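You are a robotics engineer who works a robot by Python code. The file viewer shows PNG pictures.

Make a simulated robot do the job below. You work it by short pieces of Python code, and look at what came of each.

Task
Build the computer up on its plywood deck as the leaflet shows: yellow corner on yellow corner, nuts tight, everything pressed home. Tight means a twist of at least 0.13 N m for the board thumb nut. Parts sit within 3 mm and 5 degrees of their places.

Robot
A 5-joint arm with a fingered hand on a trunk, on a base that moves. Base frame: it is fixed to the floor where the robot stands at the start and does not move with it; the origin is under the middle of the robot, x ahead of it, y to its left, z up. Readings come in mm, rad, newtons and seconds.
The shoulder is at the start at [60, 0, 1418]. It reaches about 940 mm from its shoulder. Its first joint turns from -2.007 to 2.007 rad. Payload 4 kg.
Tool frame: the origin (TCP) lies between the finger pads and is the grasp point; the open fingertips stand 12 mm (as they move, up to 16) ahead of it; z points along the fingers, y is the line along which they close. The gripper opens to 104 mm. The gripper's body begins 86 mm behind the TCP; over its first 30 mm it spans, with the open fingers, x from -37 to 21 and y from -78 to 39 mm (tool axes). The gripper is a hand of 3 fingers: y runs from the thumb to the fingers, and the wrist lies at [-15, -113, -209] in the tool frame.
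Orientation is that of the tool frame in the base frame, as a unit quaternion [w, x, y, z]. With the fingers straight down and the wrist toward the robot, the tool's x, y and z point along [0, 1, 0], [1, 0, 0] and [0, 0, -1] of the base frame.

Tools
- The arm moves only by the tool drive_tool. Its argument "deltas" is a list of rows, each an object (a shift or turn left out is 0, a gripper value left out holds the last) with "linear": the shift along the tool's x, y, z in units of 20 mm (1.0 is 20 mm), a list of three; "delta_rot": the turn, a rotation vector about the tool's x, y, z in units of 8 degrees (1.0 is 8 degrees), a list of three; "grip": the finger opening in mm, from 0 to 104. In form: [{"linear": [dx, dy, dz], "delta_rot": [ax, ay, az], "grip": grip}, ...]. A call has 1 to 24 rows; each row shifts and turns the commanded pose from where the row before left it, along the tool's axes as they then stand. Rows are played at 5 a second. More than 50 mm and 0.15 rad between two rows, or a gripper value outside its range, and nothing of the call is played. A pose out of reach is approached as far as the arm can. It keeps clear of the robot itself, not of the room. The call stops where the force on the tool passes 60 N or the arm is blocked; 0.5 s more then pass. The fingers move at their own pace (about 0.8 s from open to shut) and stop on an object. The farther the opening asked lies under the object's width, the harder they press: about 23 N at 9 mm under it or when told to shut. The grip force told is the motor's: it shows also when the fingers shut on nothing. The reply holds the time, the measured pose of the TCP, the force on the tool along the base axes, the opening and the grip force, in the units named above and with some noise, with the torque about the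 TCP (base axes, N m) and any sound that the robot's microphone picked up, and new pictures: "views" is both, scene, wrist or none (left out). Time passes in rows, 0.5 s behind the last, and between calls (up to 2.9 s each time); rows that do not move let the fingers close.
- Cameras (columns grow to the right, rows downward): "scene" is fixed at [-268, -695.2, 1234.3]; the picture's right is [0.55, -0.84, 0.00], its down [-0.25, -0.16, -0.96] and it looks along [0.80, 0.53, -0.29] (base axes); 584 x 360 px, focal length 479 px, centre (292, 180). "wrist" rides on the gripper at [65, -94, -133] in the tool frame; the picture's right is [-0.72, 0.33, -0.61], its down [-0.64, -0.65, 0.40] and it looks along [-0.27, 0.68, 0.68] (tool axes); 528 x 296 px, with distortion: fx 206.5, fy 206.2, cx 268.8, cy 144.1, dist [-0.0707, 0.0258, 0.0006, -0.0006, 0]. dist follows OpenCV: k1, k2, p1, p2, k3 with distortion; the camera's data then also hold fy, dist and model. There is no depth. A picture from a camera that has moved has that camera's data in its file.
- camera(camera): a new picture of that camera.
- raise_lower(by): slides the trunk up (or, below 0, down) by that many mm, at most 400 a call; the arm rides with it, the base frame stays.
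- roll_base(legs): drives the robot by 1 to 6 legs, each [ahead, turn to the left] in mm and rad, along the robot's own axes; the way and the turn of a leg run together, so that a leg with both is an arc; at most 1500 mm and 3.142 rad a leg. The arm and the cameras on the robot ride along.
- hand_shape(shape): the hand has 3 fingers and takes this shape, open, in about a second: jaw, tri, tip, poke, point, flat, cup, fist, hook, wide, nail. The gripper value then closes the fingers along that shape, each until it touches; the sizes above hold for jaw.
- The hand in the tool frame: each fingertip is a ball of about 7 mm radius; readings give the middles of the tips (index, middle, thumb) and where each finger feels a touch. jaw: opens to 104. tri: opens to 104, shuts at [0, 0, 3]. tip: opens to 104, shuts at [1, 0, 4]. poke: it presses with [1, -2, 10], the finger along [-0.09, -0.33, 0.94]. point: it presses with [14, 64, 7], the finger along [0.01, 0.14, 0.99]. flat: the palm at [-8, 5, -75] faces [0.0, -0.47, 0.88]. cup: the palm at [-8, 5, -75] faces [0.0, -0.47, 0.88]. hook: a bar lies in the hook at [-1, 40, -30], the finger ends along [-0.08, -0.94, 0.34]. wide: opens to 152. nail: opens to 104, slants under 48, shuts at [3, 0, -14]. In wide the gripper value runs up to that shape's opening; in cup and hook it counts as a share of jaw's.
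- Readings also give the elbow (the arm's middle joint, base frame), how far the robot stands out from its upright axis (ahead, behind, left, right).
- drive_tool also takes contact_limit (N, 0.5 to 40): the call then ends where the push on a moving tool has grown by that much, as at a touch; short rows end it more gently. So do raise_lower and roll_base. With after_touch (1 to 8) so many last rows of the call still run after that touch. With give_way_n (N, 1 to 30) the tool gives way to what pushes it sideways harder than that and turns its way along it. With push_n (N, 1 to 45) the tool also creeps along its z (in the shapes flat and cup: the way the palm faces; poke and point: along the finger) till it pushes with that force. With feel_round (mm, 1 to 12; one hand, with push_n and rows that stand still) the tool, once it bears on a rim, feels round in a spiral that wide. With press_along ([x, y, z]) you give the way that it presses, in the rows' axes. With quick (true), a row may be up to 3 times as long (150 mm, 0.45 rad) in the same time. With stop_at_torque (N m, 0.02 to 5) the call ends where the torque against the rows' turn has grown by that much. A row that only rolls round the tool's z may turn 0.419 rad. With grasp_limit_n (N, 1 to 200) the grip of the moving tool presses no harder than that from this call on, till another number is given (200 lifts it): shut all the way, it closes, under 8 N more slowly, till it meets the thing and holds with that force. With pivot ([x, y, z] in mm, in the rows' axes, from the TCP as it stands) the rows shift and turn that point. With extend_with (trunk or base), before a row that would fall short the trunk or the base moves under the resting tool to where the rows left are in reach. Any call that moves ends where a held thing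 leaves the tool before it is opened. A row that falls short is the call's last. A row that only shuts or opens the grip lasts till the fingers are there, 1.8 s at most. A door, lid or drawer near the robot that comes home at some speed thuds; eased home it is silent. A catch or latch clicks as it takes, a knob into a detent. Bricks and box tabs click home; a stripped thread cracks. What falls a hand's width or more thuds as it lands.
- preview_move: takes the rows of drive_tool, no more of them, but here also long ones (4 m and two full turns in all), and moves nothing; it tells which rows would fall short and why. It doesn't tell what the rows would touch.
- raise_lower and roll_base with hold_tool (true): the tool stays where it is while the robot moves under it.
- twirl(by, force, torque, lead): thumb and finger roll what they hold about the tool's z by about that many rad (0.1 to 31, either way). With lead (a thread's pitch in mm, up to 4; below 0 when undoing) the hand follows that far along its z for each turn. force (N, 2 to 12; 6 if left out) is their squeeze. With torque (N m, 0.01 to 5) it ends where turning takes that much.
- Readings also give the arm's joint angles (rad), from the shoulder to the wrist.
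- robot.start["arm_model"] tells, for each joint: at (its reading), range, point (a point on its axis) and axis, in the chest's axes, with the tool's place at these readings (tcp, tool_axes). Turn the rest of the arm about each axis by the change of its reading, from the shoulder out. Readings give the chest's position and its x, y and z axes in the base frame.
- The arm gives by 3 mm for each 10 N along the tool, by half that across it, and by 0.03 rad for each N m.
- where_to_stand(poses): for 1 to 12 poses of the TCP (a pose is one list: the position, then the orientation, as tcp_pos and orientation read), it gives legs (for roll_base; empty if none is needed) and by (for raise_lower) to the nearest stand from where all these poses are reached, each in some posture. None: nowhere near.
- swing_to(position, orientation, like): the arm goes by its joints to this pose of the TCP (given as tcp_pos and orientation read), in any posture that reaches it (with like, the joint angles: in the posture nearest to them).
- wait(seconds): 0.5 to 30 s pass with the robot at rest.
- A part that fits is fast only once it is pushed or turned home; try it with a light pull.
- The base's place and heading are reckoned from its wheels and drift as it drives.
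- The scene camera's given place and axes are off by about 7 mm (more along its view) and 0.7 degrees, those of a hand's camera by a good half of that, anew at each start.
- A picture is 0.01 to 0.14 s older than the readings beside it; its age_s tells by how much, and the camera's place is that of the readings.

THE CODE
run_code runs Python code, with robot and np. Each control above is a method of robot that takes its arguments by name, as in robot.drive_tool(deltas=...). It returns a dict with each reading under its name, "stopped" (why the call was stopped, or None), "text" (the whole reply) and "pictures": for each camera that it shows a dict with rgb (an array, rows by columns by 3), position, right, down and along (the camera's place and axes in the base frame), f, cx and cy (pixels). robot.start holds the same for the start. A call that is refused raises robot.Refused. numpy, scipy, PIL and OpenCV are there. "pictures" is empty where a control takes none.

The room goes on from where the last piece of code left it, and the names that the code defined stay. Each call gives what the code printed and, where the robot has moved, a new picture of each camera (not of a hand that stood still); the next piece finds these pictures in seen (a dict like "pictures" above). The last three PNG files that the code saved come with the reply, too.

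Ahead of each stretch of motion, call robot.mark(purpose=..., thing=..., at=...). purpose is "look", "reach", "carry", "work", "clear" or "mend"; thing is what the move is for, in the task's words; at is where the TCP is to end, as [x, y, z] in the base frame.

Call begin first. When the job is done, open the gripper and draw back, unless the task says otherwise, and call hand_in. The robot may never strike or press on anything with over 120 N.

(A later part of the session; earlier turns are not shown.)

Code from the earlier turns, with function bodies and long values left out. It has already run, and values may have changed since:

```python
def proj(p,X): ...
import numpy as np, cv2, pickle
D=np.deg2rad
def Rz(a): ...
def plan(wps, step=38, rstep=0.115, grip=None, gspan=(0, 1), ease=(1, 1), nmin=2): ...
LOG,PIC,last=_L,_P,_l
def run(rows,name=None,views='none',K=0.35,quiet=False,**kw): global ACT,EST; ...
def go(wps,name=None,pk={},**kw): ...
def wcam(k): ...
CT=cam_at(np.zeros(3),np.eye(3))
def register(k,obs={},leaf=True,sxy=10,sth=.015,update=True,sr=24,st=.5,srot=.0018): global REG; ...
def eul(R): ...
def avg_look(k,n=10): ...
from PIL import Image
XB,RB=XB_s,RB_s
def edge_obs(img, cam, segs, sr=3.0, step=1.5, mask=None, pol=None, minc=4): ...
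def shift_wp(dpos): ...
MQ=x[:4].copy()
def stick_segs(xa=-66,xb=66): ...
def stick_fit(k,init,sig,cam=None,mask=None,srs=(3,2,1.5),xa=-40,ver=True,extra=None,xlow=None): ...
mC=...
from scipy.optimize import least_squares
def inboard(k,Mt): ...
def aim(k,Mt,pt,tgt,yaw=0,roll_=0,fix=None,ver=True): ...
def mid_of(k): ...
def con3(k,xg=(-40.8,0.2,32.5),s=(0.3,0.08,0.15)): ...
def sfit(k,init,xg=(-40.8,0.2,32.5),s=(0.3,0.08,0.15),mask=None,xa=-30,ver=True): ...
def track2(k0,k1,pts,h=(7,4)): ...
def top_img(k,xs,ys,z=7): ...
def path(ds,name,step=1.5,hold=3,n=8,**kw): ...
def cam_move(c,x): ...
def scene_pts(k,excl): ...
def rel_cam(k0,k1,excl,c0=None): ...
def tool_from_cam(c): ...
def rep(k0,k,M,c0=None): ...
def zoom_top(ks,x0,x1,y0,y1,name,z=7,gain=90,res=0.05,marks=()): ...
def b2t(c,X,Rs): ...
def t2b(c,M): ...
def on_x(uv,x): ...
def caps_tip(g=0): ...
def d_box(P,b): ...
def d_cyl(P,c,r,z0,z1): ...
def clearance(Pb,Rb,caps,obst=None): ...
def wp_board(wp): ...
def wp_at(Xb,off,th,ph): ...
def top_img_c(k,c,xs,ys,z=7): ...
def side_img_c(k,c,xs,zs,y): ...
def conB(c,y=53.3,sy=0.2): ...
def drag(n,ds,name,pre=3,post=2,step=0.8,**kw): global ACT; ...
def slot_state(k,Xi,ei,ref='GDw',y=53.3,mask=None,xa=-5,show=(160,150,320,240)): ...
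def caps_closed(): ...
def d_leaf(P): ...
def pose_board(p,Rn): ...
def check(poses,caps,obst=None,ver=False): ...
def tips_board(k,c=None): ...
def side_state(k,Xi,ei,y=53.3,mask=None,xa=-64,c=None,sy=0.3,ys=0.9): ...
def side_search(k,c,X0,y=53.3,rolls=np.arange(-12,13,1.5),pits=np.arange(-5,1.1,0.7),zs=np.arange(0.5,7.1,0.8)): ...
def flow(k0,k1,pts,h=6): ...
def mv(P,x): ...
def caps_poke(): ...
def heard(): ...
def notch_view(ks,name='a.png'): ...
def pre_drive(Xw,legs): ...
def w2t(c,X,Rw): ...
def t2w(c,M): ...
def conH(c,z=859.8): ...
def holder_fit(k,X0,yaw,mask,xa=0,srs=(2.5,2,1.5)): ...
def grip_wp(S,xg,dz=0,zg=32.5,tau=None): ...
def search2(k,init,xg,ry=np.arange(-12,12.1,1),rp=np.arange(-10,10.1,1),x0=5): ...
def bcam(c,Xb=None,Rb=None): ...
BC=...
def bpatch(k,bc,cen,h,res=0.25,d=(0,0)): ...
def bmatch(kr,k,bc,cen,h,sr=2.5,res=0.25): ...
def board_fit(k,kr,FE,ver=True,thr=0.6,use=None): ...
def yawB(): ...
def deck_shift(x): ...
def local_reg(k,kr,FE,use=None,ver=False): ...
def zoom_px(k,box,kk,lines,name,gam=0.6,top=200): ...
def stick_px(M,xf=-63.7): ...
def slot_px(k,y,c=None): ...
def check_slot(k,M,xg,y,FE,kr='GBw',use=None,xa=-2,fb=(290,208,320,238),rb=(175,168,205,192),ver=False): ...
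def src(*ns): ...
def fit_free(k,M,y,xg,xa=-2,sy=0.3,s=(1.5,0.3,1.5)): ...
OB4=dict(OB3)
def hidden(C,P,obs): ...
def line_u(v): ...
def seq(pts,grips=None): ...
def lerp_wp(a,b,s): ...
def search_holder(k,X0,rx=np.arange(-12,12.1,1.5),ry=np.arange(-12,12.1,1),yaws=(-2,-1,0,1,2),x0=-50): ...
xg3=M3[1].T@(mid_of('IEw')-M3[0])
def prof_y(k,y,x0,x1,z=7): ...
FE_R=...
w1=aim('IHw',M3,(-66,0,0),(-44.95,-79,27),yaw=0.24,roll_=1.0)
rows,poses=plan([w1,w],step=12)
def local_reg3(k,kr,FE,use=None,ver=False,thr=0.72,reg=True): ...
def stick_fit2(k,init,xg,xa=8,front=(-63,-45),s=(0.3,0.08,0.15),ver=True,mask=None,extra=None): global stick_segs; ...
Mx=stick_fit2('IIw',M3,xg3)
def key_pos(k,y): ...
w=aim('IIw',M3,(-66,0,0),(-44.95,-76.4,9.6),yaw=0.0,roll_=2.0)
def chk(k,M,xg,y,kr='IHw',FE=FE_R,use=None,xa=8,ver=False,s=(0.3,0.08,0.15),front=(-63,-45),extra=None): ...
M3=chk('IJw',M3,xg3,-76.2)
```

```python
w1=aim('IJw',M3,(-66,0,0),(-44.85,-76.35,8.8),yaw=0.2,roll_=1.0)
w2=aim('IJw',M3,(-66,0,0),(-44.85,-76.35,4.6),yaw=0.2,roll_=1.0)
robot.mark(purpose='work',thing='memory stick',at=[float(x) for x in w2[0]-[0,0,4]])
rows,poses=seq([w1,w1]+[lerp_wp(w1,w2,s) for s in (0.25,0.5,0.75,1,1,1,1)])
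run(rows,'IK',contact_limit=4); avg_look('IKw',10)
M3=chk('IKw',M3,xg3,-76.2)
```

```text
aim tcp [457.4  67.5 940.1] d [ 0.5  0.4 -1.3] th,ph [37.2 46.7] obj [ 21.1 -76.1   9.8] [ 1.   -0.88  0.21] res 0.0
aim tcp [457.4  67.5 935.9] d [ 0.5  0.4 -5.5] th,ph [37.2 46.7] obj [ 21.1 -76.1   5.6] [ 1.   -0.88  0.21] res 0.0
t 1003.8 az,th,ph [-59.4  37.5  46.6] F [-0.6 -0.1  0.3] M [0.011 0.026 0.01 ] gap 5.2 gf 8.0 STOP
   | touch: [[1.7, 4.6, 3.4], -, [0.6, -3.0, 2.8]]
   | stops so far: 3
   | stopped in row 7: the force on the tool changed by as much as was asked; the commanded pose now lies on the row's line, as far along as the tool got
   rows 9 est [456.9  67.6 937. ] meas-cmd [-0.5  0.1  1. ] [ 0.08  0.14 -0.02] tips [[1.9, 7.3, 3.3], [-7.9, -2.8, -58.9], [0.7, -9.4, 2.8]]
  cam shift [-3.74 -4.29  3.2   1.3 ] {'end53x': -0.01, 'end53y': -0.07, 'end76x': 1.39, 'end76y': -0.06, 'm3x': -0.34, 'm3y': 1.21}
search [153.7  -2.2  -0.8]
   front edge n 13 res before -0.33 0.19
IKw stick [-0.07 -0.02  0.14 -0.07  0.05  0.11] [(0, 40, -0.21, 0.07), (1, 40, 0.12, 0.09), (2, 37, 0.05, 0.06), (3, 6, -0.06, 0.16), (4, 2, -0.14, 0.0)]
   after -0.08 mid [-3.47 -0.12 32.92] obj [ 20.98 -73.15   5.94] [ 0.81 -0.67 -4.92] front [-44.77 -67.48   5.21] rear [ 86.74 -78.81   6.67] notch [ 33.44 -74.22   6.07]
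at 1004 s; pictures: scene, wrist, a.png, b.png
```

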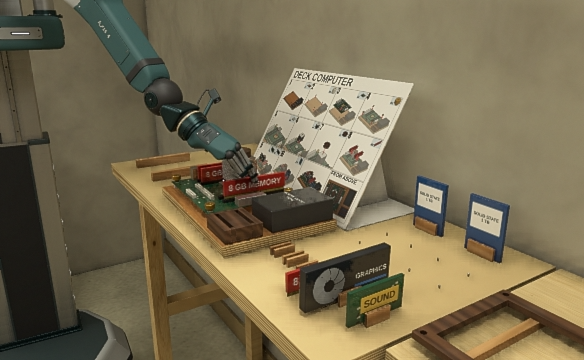

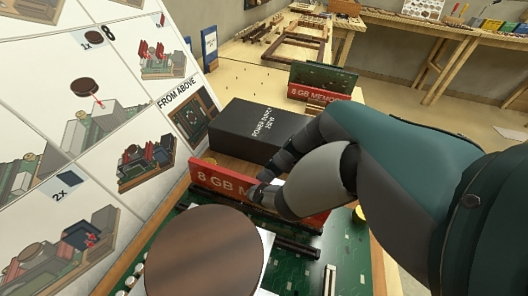

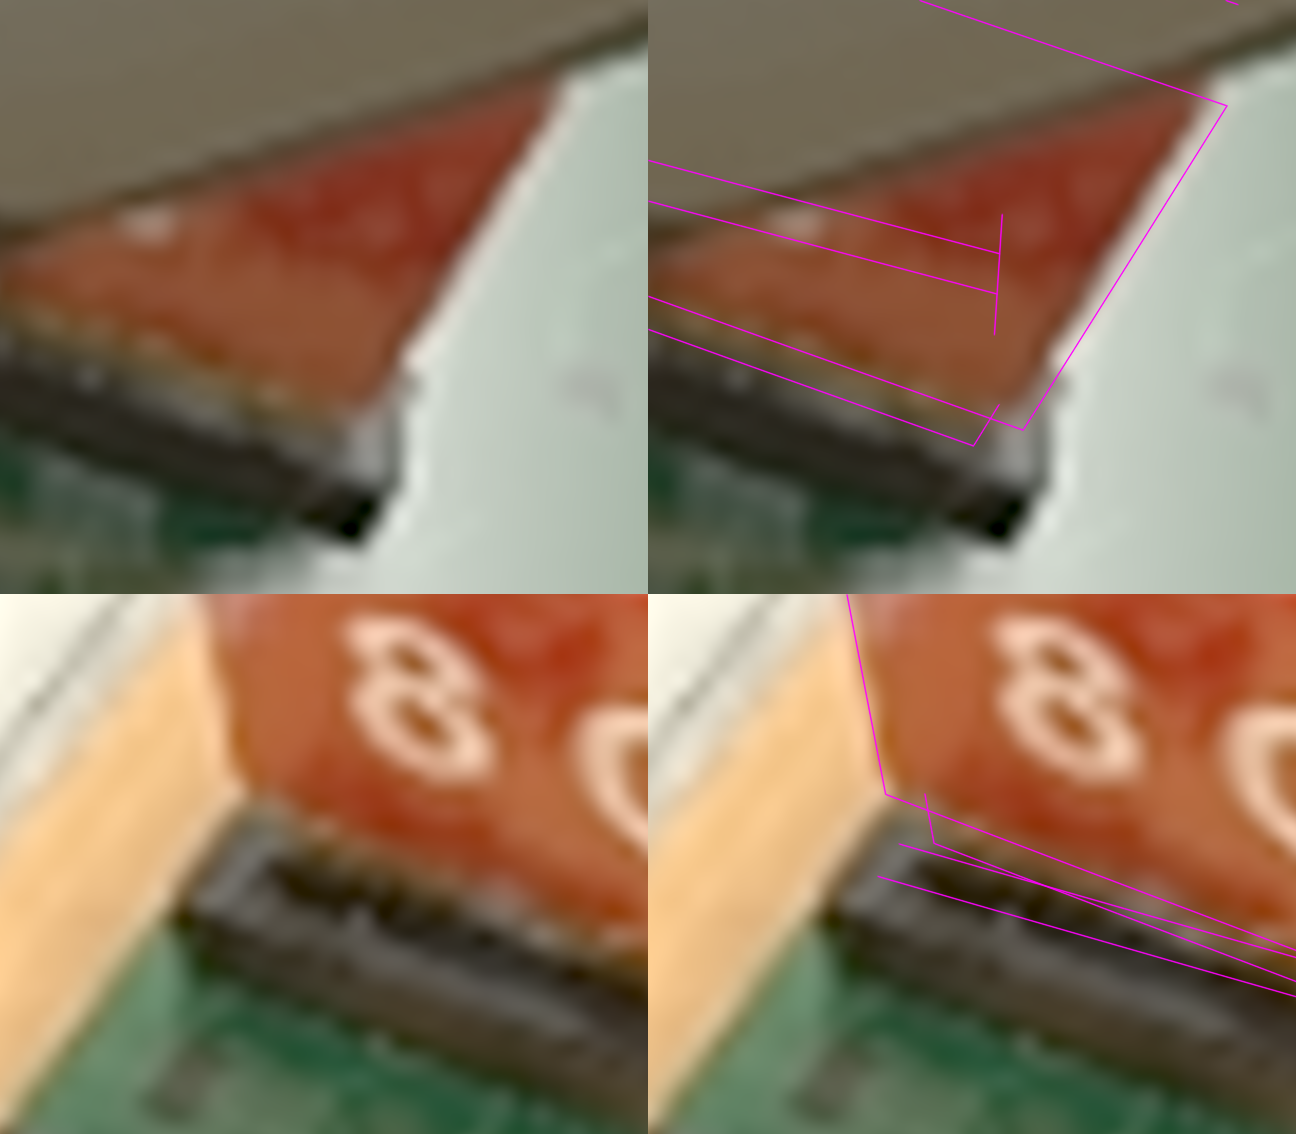

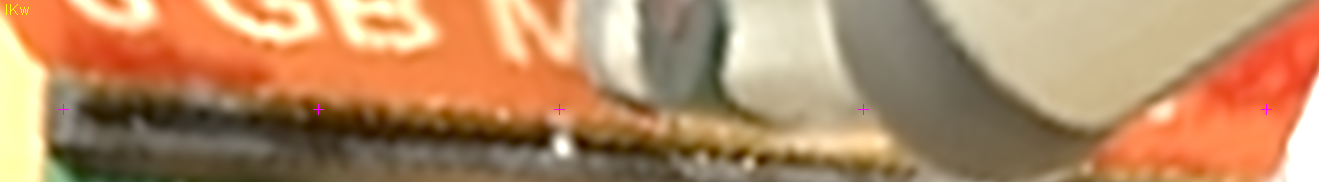

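```python
BC['IJw']=bcam(wcam('IJw'))
xs=np.arange(110,-110,-0.2); ys=np.arange(-130,10,0.2)
I=np.clip(255*(np.clip(top_img('IJw',xs,ys,0),0,255)/140)**0.7,0,255).astype(np.uint8).copy()
for x in range(-100,101,20):
    for y in range(-120,1,20):
        cv2.drawMarker(I,(int((110-x)/0.2),int((y+130)/0.2)),(255,0,255),cv2.MARKER_CROSS,5,1)
    cv2.putText(I,str(x),(int((110-x)/0.2)-10,690),0,0.4,(255,255,0))
Image.fromarray(I).save('b.png')
```

```text
at 1004 s; pictures: b.png
```

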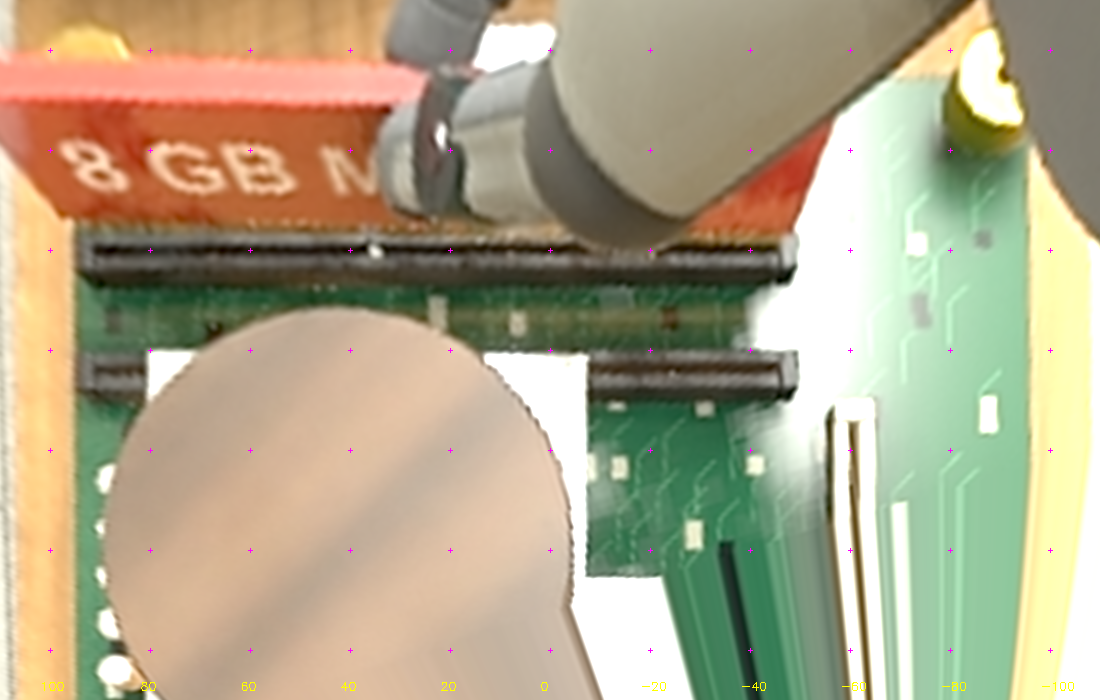

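```python
FE_R2=[('end53',(88,-53,7),(4,5),'xy'),('f53',(-44,-53,7),(6,5),'xy'),('g53',(-22,-53,7),(8,4),'y'),('a',(-29,-23,0),(4,4.5),'xy'),('b',(-14,-36.5,0),(3.5,4),'xy'),('c',(-41,-37,0),(4,4),'xy'),('d',(-87.5,-47.5,0),(4,5),'xy'),('e',(-86.5,-82,0),(4,4),'xy'),('f',(87,-66,0),(4,4),'xy'),('m2',(6.5,-65.5,0),(4,4),'xy'),('g',(-74,-68,0),(4,5),'xy'),('h',(-24,-66,0),(4,4),'xy')]
M3=chk('IKw',M3,xg3,-76.2,kr='IJw',FE=FE_R2,ver=True); key_pos('IKw',-76.2)
```

```text
cam shift [ 0.49 -0.17 -0.14 -0.68] {'end53x': 0.03, 'end53y': -0.11, 'f53x': 0.07, 'f53y': -0.05, 'ax': 0.02, 'ay': 0.03, 'bx': 0.06, 'by': -0.0, 'cx': 0.05, 'cy': 0.01, 'dx': -0.0, 'dy': 0.04, 'ex': -0.05, 'ey': -0.02, 'fx': -0.08, 'fy': 0.16, 'm2x': 0.02, 'm2y': 0.42, 'gx': -0.03, 'gy': -0.03, 'hx': -0.16, 'hy': -0.24}
  cam shift [ 0.    0.01 -0.    0.01] {'end53x': 0.02, 'end53y': -0.1, 'f53x': 0.09, 'f53y': -0.06, 'ax': 0.03, 'ay': 0.03, 'bx': 0.07, 'by': -0.01, 'cx': 0.04, 'cy': 0.02, 'dx': -0.0, 'dy': 0.04, 'ex': -0.05, 'ey': -0.02, 'fx': -0.07, 'fy': 0.15, 'm2x': 0.02, 'm2y': 0.4, 'gx': -0.03, 'gy': -0.03, 'hx': -0.16, 'hy': -0.25}
search [153.7  -0.8   0. ]
   front edge n 13 res before -0.33 0.19
IKw stick [-0.07 -0.03  0.13 -0.07  0.02  0.13] [(0, 40, -0.21, 0.07), (1, 40, 0.12, 0.09), (2, 37, 0.04, 0.06), (3, 6, -0.07, 0.16), (4, 2, -0.16, 0.0)]
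   after -0.07 mid [-3.47 -0.12 32.93] obj [ 20.81 -75.77   8.59] [ 0.83 -0.66 -1.39] front [-45.16 -74.17   7.83] rear [ 86.79 -77.38   9.34] notch [ 33.31 -76.08   8.73]
   key 33.68 -76.0
at 1004 s; pictures: a.png, b.png
```

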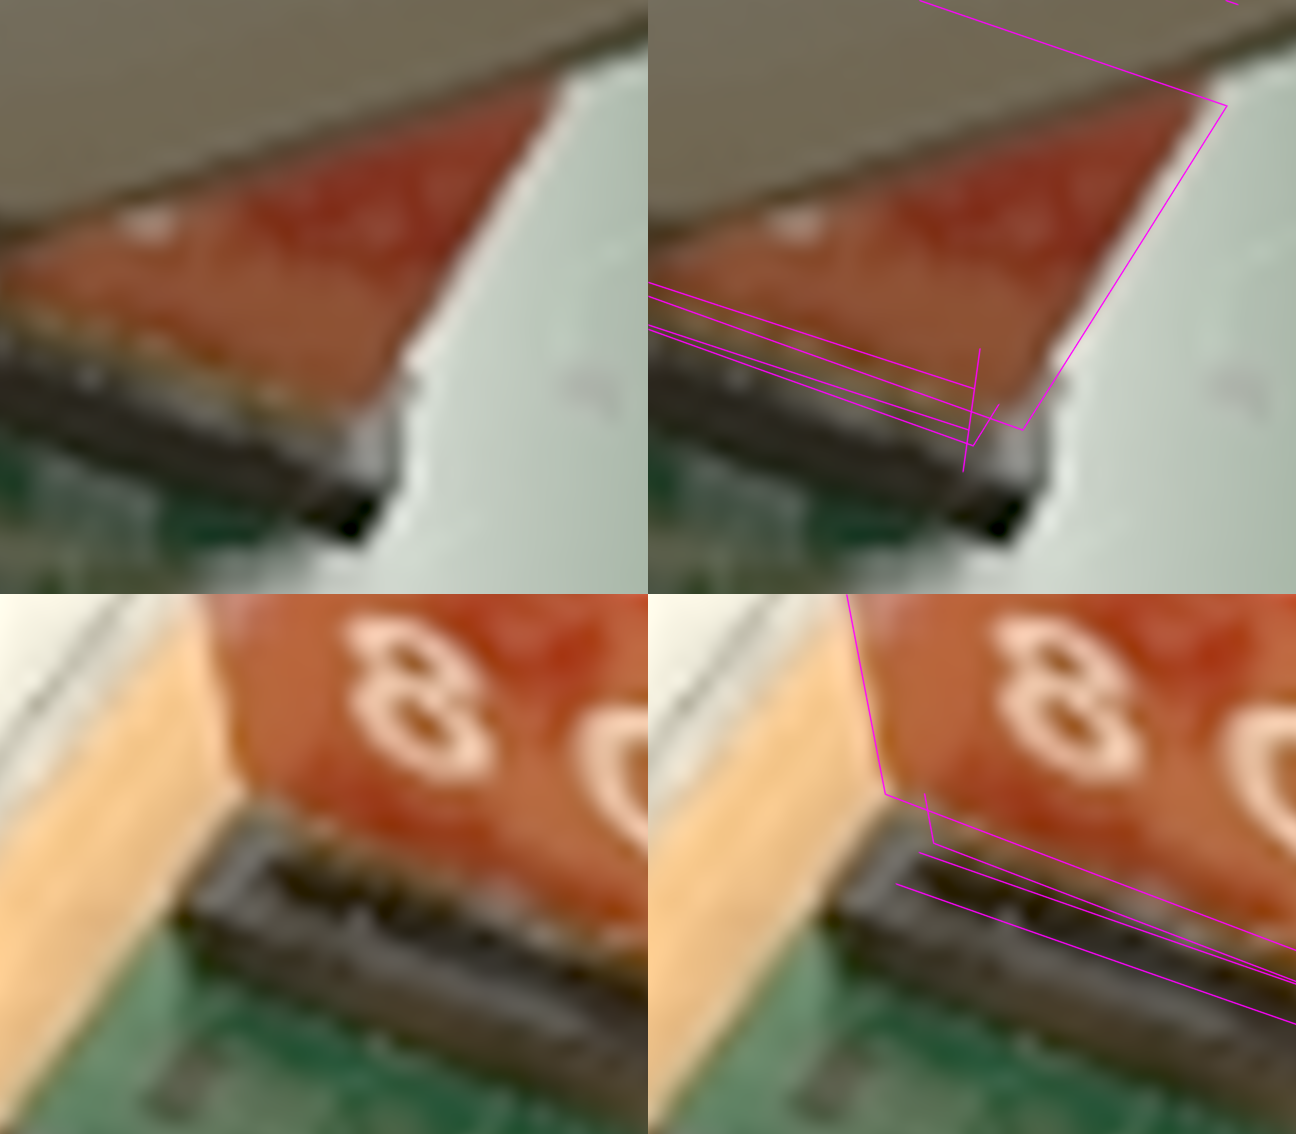

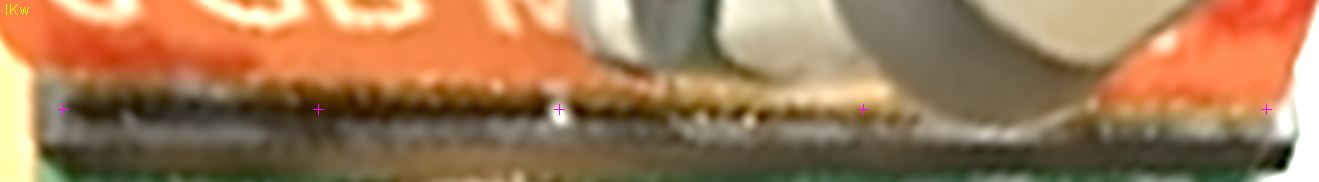

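```python
robot.mark(purpose='mend',thing='memory stick',at=[float(x) for x in shift_wp((0,0,2))[0]])
xg3=np.array([-3.5,-0.15,33.0])
w1=shift_wp((0,0,1.8))
w2=aim('IKw',M3,(0,0,0),(21.1,-76.05,10.6),yaw=0.1,roll_=0.0)
rows,poses=seq([w1,lerp_wp(w1,w2,0.5),w2,w2,w2])
run(rows,'IL'); avg_look('ILw',10)
M3=chk('ILw',M3,xg3,-76.2,kr='IJw',FE=FE_R2); key_pos('ILw',-76.2)
```

```text
aim tcp [458.2  67.5 939.1] d [ 1.2 -0.   2.2] th,ph [37.5 44.5] obj [ 21.1 -76.   10.6] [-0.    0.85  0.1 ] res 0.0
t 1004.9 az,th,ph [-59.3  37.5  44.6] F [ 0.  -1.1  0.2] M [-0.026  0.011  0.01 ] gap 5.1 gf 8.0 
   | mean force: [0.34, 0.01, -0.58]
   | touch: [[0.7, 2.2, 3.1], -, [1.1, -2.9, 3.5]]
   | stops so far: 3
   rows 5 est [458.4  67.2 939.2] meas-cmd [ 0.5 -1.   0.2] [ 0.04 -0.03 -0.09] tips [[1.9, 7.3, 3.3], [-7.9, -2.8, -58.9], [0.7, -9.4, 2.8]]
  cam shift [ 0.42 -0.24 -0.13 -0.94] {'end53x': -0.04, 'end53y': -0.12, 'f53x': 0.0, 'f53y': -0.03, 'ax': -0.0, 'ay': -0.02, 'bx': 0.08, 'by': -0.1, 'cx': -0.01, 'cy': 0.01, 'dx': 0.07, 'dy': 0.09, 'ex': -0.06, 'ey': 0.01, 'fx': 0.13, 'fy': 0.15, 'm2x': -0.05, 'm2y': 0.58, 'gx': 0.01, 'gy': -0.13, 'hx': -0.1, 'hy': 0.0}
search [155.4   2.2   0.8]
   front edge n 12 res before 0.09 0.23
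ILw stick [ 0.03  0.03 -0.02  0.06  0.03 -0.07] [(0, 40, -0.2, 0.06), (1, 41, 0.18, 0.09), (2, 37, 0.03, 0.11), (3, 6, -0.01, 0.2), (4, 2, -0.14, 0.02)]
   after -0.01 mid [-3.41 -0.17 33.02] obj [ 21.37 -78.26  10.1 ] [-3.07  1.06  2.19] front [-44.57 -80.76  11.39] rear [ 87.31 -75.77   8.81] notch [ 33.86 -77.79   9.85]
   key 33.75 -76.13
at 1005 s; pictures: scene, wrist, a.png, b.png
```

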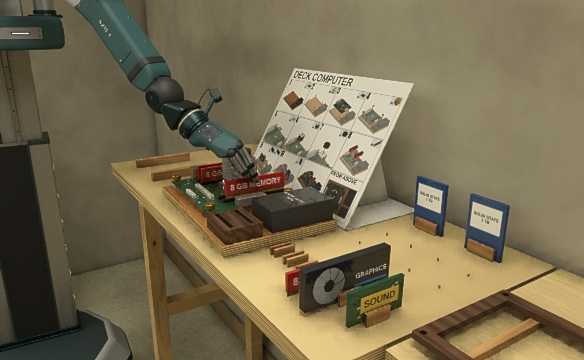

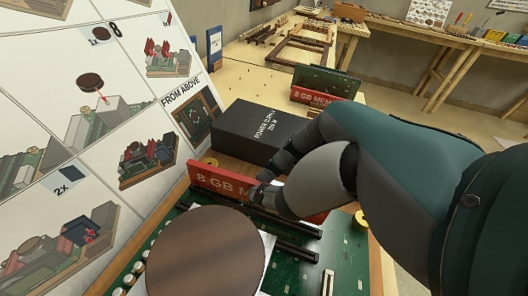

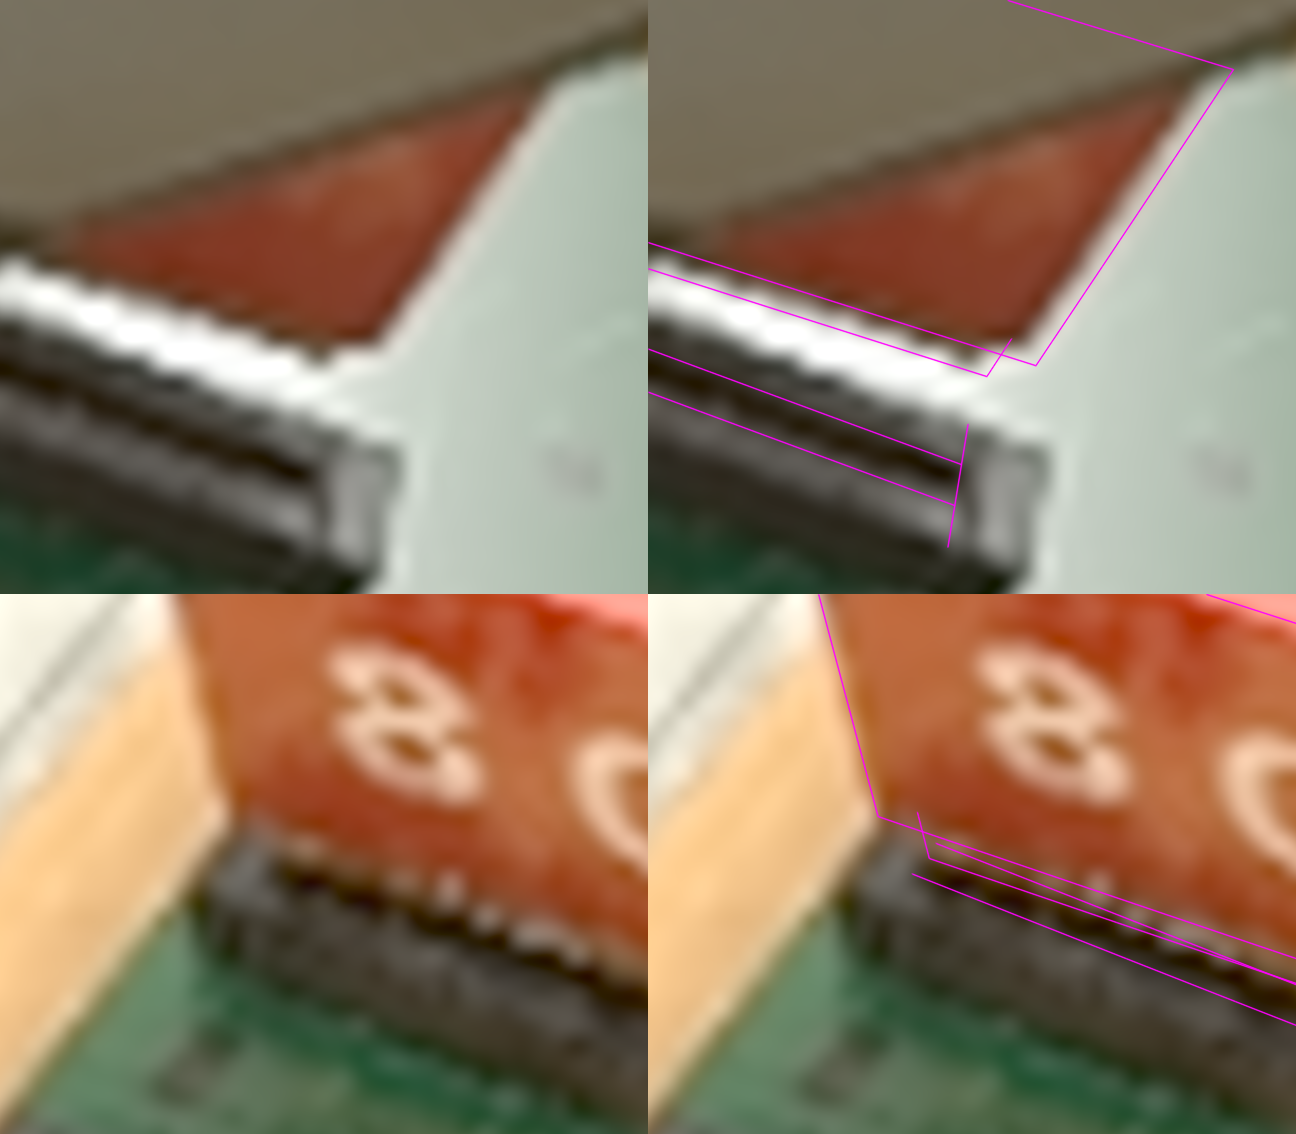

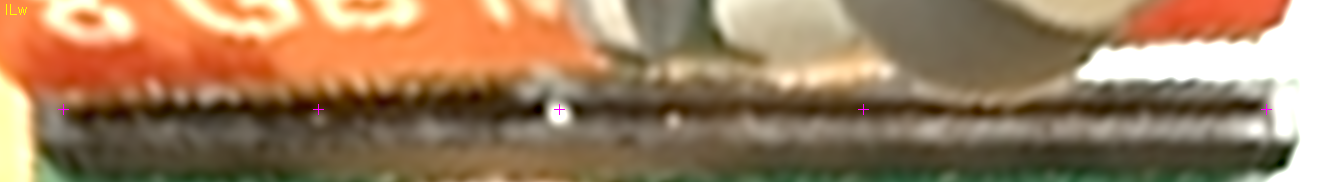

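```python
w1=shift_wp((0,0,1.2))
w2=aim('ILw',M3,(66,0,0),(86.85,-75.3,10.6),yaw=0.24,roll_=1.0)
rows,poses=seq([w1,lerp_wp(w1,w2,0.35),lerp_wp(w1,w2,0.7),w2,w2,w2])
run(rows,'IM'); avg_look('IMw',10)
M3=chk('IMw',M3,xg3,-76.2,kr='IJw',FE=FE_R2); key_pos('IMw',-76.2)
```

```text
aim tcp [457.7  67.6 940.7] d [-0.6  0.4  1.5] th,ph [40.8 47.5] obj [ 20.9 -75.6  11.6] [1.   0.88 0.23] res 0.0
t 1006.3 az,th,ph [-59.4  40.6  47.6] F [ 0.4 -0.  -0.5] M [ 0.034 -0.029  0.02 ] gap 5.1 gf 8.1 
   | mean force: [0.23, 0.07, -0.24]
   | touch: [[1.3, 3.9, 2.9], -, [0.4, -3.8, 3.3]]
   | stops so far: 3
   rows 6 est [457.7  67.4 940.6] meas-cmd [-0.1 -0.6 -0.2] [-0.25 -0.12 -0.06] tips [[1.9, 7.3, 3.3], [-7.9, -2.8, -58.9], [0.4, -9.4, 3.2]]
  cam shift [ 0.11 -0.25 -0.01 -0.47] {'end53x': -0.02, 'end53y': 0.06, 'f53x': 0.0, 'f53y': -0.02, 'ax': -0.01, 'ay': 0.05, 'bx': 0.07, 'by': -0.08, 'cx': -0.05, 'cy': 0.01, 'dx': 0.14, 'dy': 0.06, 'ex': 0.0, 'ey': -0.04, 'fx': 0.03, 'fy': -0.04, 'm2x': 0.01, 'm2y': -0.06, 'gx': -0.03, 'gy': -0.05, 'hx': -0.15, 'hy': 0.14}
search [171.8   2.2   0.8]
   front edge n 10 res before -0.05 0.3
IMw stick [ 0.01  0.01 -0.    0.02  0.02 -0.02] [(0, 40, -0.16, 0.06), (1, 41, 0.12, 0.11), (2, 37, 0.02, 0.07), (3, 5, 0.05, 0.18), (4, 2, -0.12, 0.03)]
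   after -0.08 mid [-3.37 -0.15 33.  ] obj [ 19.95 -76.35  11.51] [-0.18  1.66  2.31] front [-45.97 -79.01  13.43] rear [ 85.87 -73.7    9.58] notch [ 32.44 -75.85  11.14]
   key 33.71 -76.2
at 1006 s; pictures: scene, wrist, a.png, b.png
```

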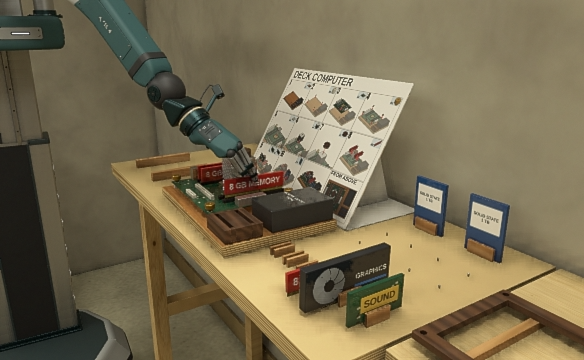

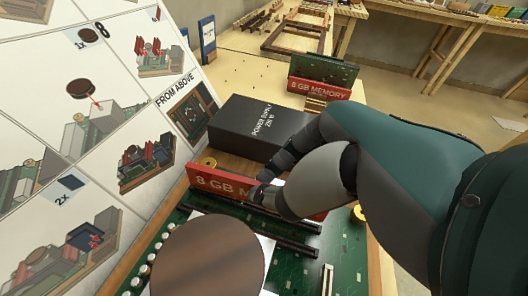

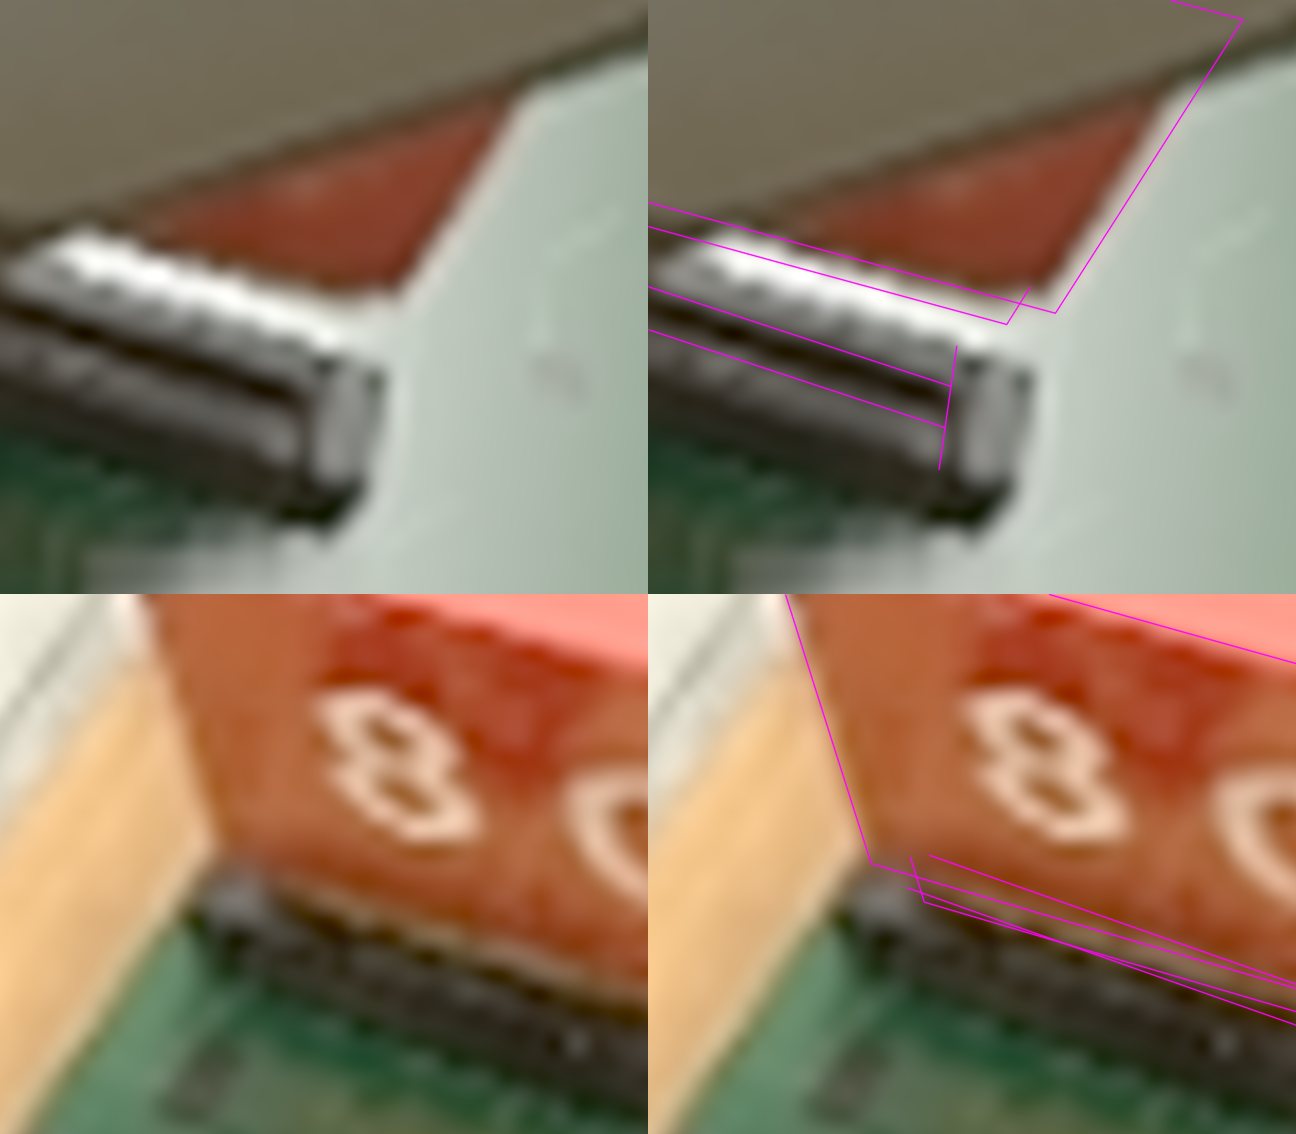

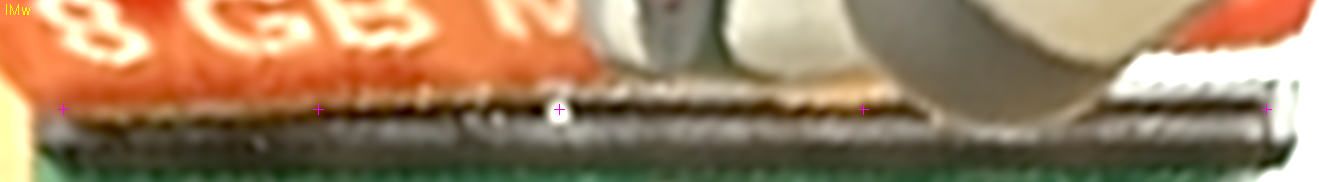

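```python
w1=shift_wp((0,0,1.0))
w2=aim('IMw',M3,(66,0,0),(86.85,-75.3,10.6),yaw=0.0,roll_=4.0)
rows,poses=seq([lerp_wp(w1,w2,0.1),lerp_wp(w1,w2,0.35),lerp_wp(w1,w2,0.7),w2,w2,w2])
run(rows,'IN'); avg_look('INw',10)
M3=chk('INw',M3,xg3,-76.2,kr='IJw',FE=FE_R2); key_pos('INw',-76.2)
```

```text
aim tcp [458.3  66.1 940.9] d [ 0.5 -1.3  0.3] th,ph [44. 51.] obj [ 20.9 -75.3  12. ] [ 4.    1.22 -0.04] res 0.0
t 1007.6 az,th,ph [-59.4  43.9  51.3] F [0.1 0.1 0. ] M [ 0.024  0.021 -0.01 ] gap 5.2 gf 8.0 
   | mean force: [-0.12, -0.06, -0.38]
   | touch: [[1.1, 3.4, 2.9], -, [1.2, -3.1, 2.4]]
   | stops so far: 3
   rows 6 est [458.6  66.  941.2] meas-cmd [ 0.9 -0.4  0.8] [-0.1  -0.25 -0.17] tips [[1.9, 7.3, 3.3], [-7.9, -2.8, -58.9], [0.2, -8.9, 3.2]]
  cam shift [ 0.15 -0.19 -0.06 -0.14] {'end53x': -0.12, 'end53y': -0.13, 'f53x': -0.03, 'f53y': 0.0, 'g53y': -0.03, 'ax': -0.01, 'ay': 0.05, 'cx': 0.09, 'cy': 0.04, 'dx': 0.08, 'dy': 0.0, 'ex': 0.02, 'ey': 0.03, 'fx': 0.3, 'fy': 0.16, 'm2x': 0.0, 'm2y': -0.0, 'gx': -0.05, 'gy': -0.09, 'hx': -0.16, 'hy': -0.02}
search [189.6   0.   -0.8]
   front edge n 9 res before 0.48 0.14
INw stick [ 0.11  0.11 -0.07  0.14  0.11 -0.26] [(0, 40, -0.21, 0.07), (1, 41, 0.22, 0.1), (2, 37, 0.0, 0.06), (3, 7, 0.02, 0.21), (4, 2, -0.03, 0.05)]
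   after 0.13 mid [-3.49 -0.26 33.17] obj [ 21.85 -75.17  11.24] [ 3.88  0.73 -0.78] front [-44.14 -74.3   12.12] rear [ 87.84 -76.05  10.37] notch [ 34.35 -75.34  11.08]
   key 33.64 -75.98
at 1008 s; pictures: scene, wrist, a.png, b.png
```

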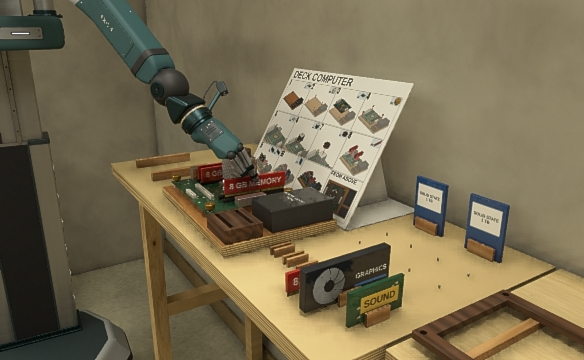

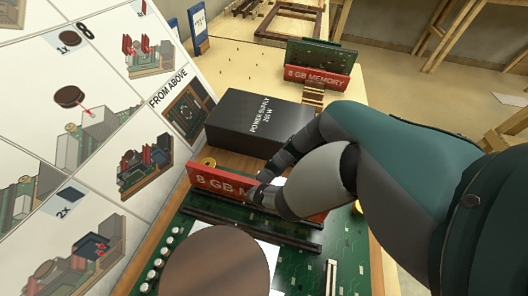

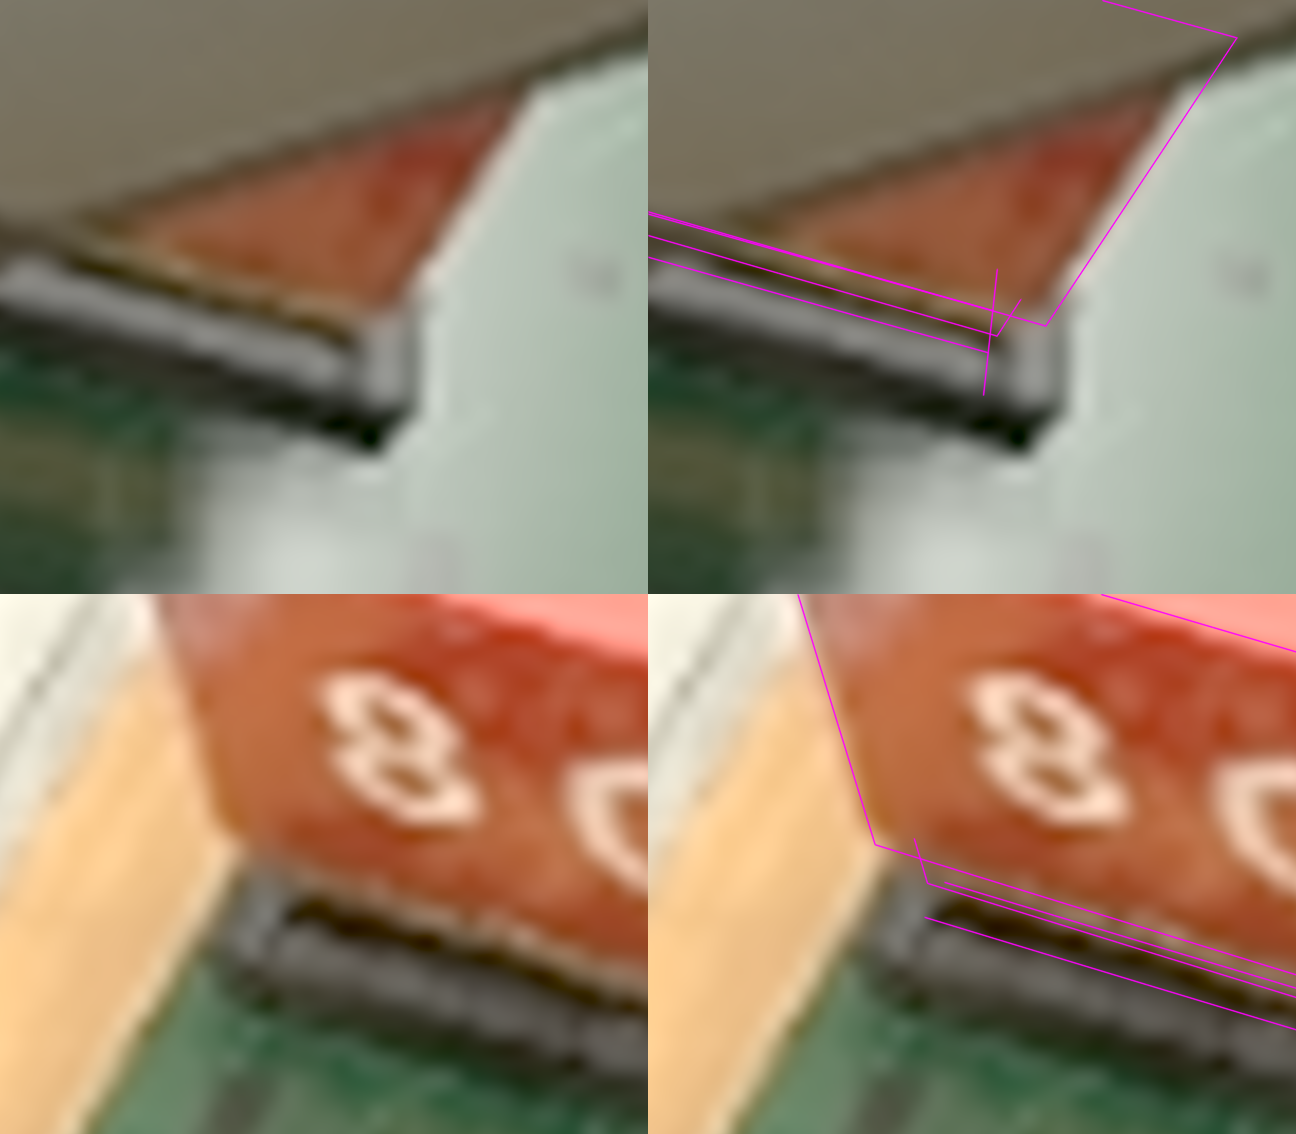

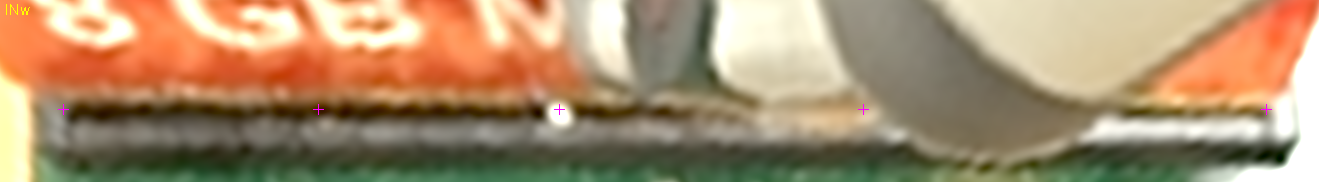

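```python
w2=aim('INw',M3,(66,0,0),(86.85,-75.35,9.3),yaw=0.2,roll_=4.0)
w1=shift_wp((0,0,0))
rows,poses=seq([lerp_wp(w1,w2,0.5),w2,w2,w2])
run(rows,'IO'); avg_look('IOw',10)
M3=chk('IOw',M3,xg3,-76.2,kr='IJw',FE=FE_R2); key_pos('IOw',-76.2)
```

```text
aim tcp [458.4  65.4 941.7] d [-0.2 -0.6  0.5] th,ph [44.8 49.7] obj [ 20.9 -75.6  11.6] [4.   2.   0.13] res 0.0
t 1008.5 az,th,ph [-59.5  44.8  49.6] F [-0.9  0.7 -0.7] M [ 0.017 -0.015 -0.02 ] gap 5.2 gf 7.8 
   | mean force: [-0.07, 0.23, -0.44]
   | touch: [[1.7, 2.4, 2.7], -, [1.0, -2.8, 3.3]]
   | stops so far: 3
   rows 4 est [458.3  65.1 941.8] meas-cmd [-0.2 -0.9  0.2] [-0.2   0.02 -0.01] tips [[1.9, 7.3, 3.3], [-7.9, -2.8, -58.9], [0.2, -8.9, 3.2]]
  cam shift [ 0.19 -0.17 -0.02 -0.67] {'end53x': -0.27, 'end53y': 0.08, 'f53x': -0.05, 'f53y': 0.07, 'g53y': 0.03, 'ax': -0.01, 'ay': 0.07, 'cx': 0.0, 'cy': 0.03, 'dx': 0.05, 'dy': 0.04, 'ex': 0.02, 'ey': -0.11, 'fx': 0.05, 'fy': -0.34, 'm2x': 0.11, 'm2y': -0.02, 'gx': -0.04, 'gy': -0.09}
search [184.6   0.    0. ]
   front edge n 10 res before 0.54 0.17
IOw stick [ 0.12  0.14 -0.08  0.18  0.21 -0.35] [(0, 40, -0.23, 0.07), (1, 41, 0.25, 0.09), (2, 37, 0.01, 0.06), (3, 3, -0.01, 0.26), (4, 2, -0.05, 0.03)]
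   after 0.1 mid [-3.48 -0.27 33.18] obj [ 20.63 -76.23  12.06] [3.83 1.94 0.32] front [-45.33 -76.67  14.28] rear [ 86.59 -75.8    9.85] notch [ 33.12 -76.15  11.64]
   key 33.74 -76.07
at 1009 s; pictures: scene, wrist, a.png, b.png
```

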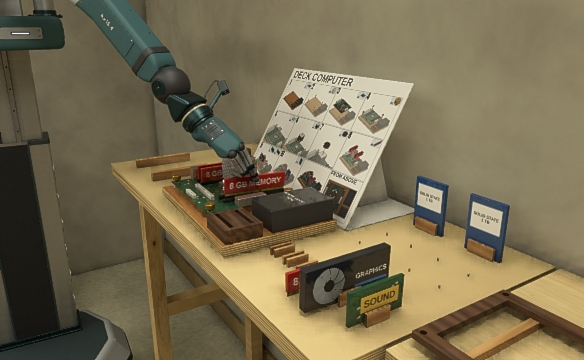

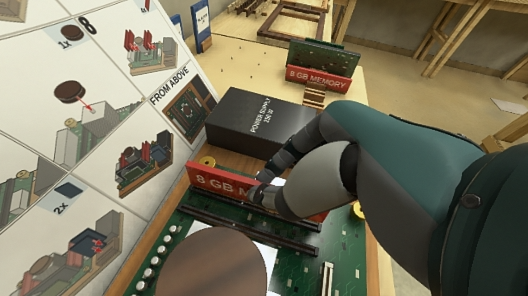

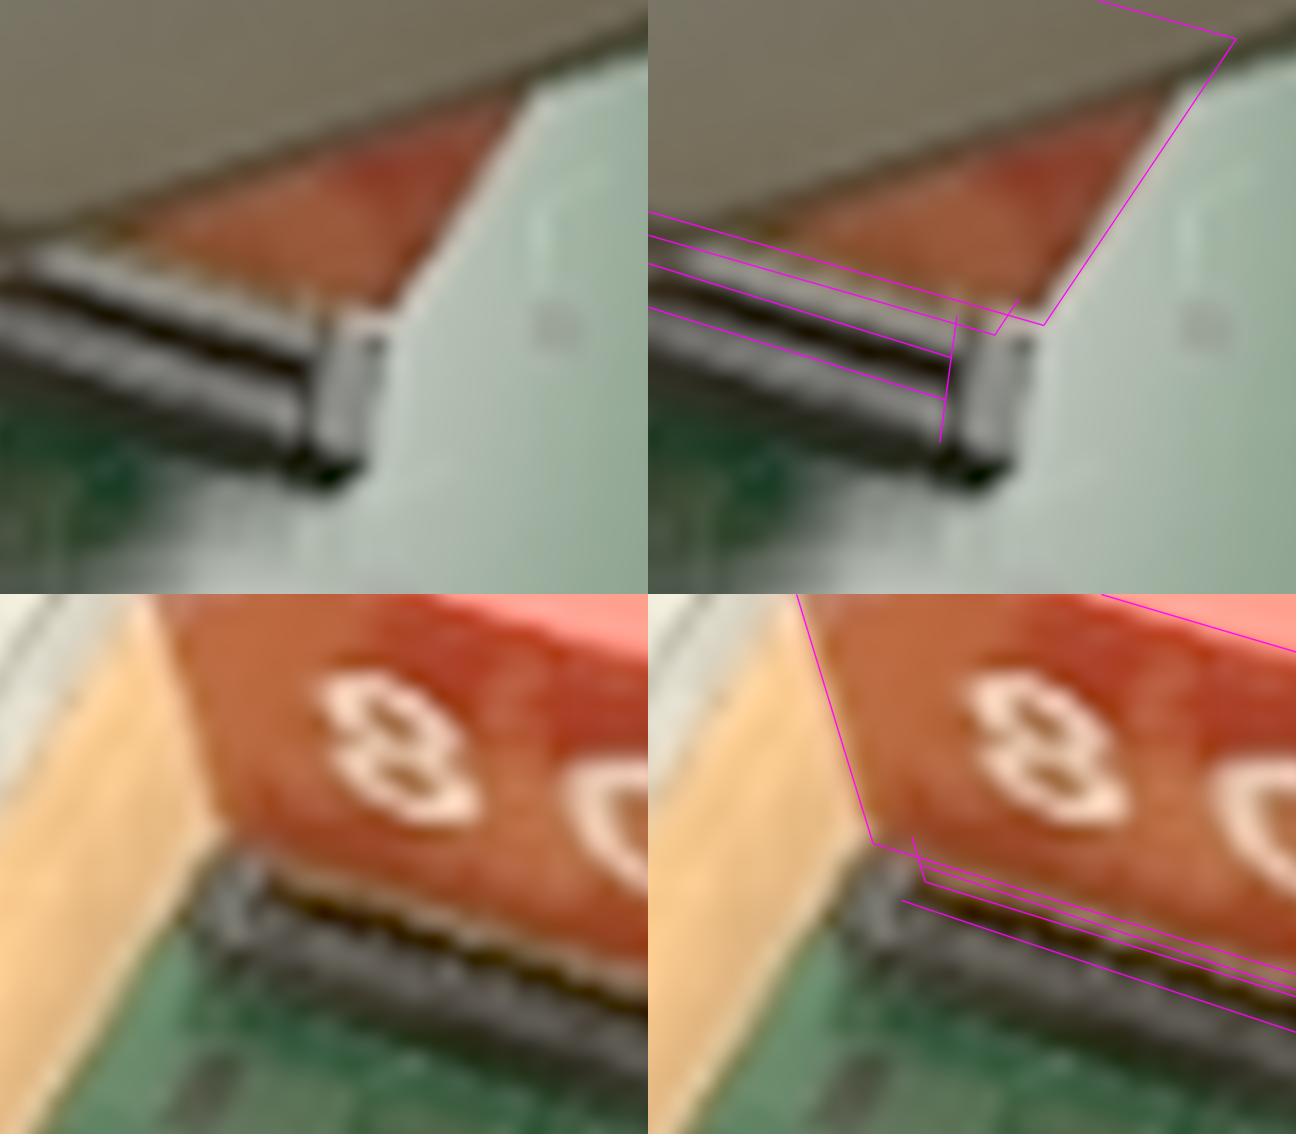

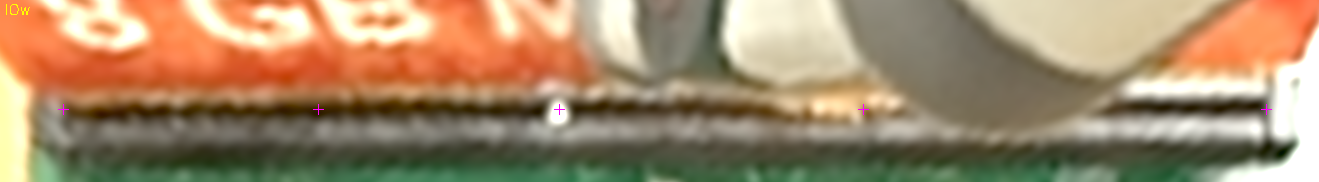

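```python
robot.mark(purpose='work',thing='memory stick',at=[float(x) for x in shift_wp((0,0,-10))[0]])
path([(0.3,0.35,-0.6),(0,0,-3.6)],'IP',step=0.9,hold=3,contact_limit=3)
M3=chk('IPw',M3,xg3,-76.2,kr='IJw',FE=FE_R2); key_pos('IPw',-76.2)
```

```text
t 1010.5 az,th,ph [-59.4  44.7  49.8] F [ 0.7 -0.3  1.7] M [ 0.018  0.008 -0.03 ] gap 5.4 gf 8.3 
   | mean force: [-0.06, -0.09, 1.84]
   | touch: [[0.9, 2.9, 2.8], -, [0.5, -3.0, 3.0]]
   | stops so far: 3
   rows 9 est [458.7  65.5 937.9] meas-cmd [0.1 0.2 0.8] [-0.06 -0.07 -0.03] tips [[1.9, 7.3, 3.3], [-7.9, -2.8, -58.9], [0.2, -8.9, 3.2]]
   mean F board [-0.01 -0.11  1.84]
  cam shift [ 0.35 -0.18 -0.07 -0.68] {'end53x': -0.21, 'end53y': 0.04, 'f53x': 0.08, 'f53y': 0.04, 'g53y': -0.01, 'ax': 0.0, 'ay': 0.05, 'cx': 0.03, 'cy': -0.03, 'dx': -0.05, 'dy': 0.08, 'ex': 0.02, 'ey': -0.08, 'fx': 0.06, 'fy': -0.18, 'm2x': 0.02, 'm2y': 0.15, 'gx': -0.04, 'gy': -0.12}
search [183.9   0.   -2.2]
   front edge n 8 res before 0.34 0.2
IPw stick [ 0.09  0.06 -0.04  0.11  0.09 -0.16] [(0, 41, -0.24, 0.07), (1, 42, 0.22, 0.09), (2, 38, 0.02, 0.06), (3, 4, 0.02, 0.14), (4, 2, -0.11, 0.06)]
   after 0.13 mid [-3.43 -0.19 33.05] obj [ 22.42 -75.23   8.98] [ 4.15 -0.86  0.69] front [-43.56 -75.99   7.97] rear [ 88.41 -74.46  10.  ] notch [ 34.92 -75.08   9.18]
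   key 33.74 -75.99
at 1011 s; pictures: scene, wrist, a.png, b.png
```

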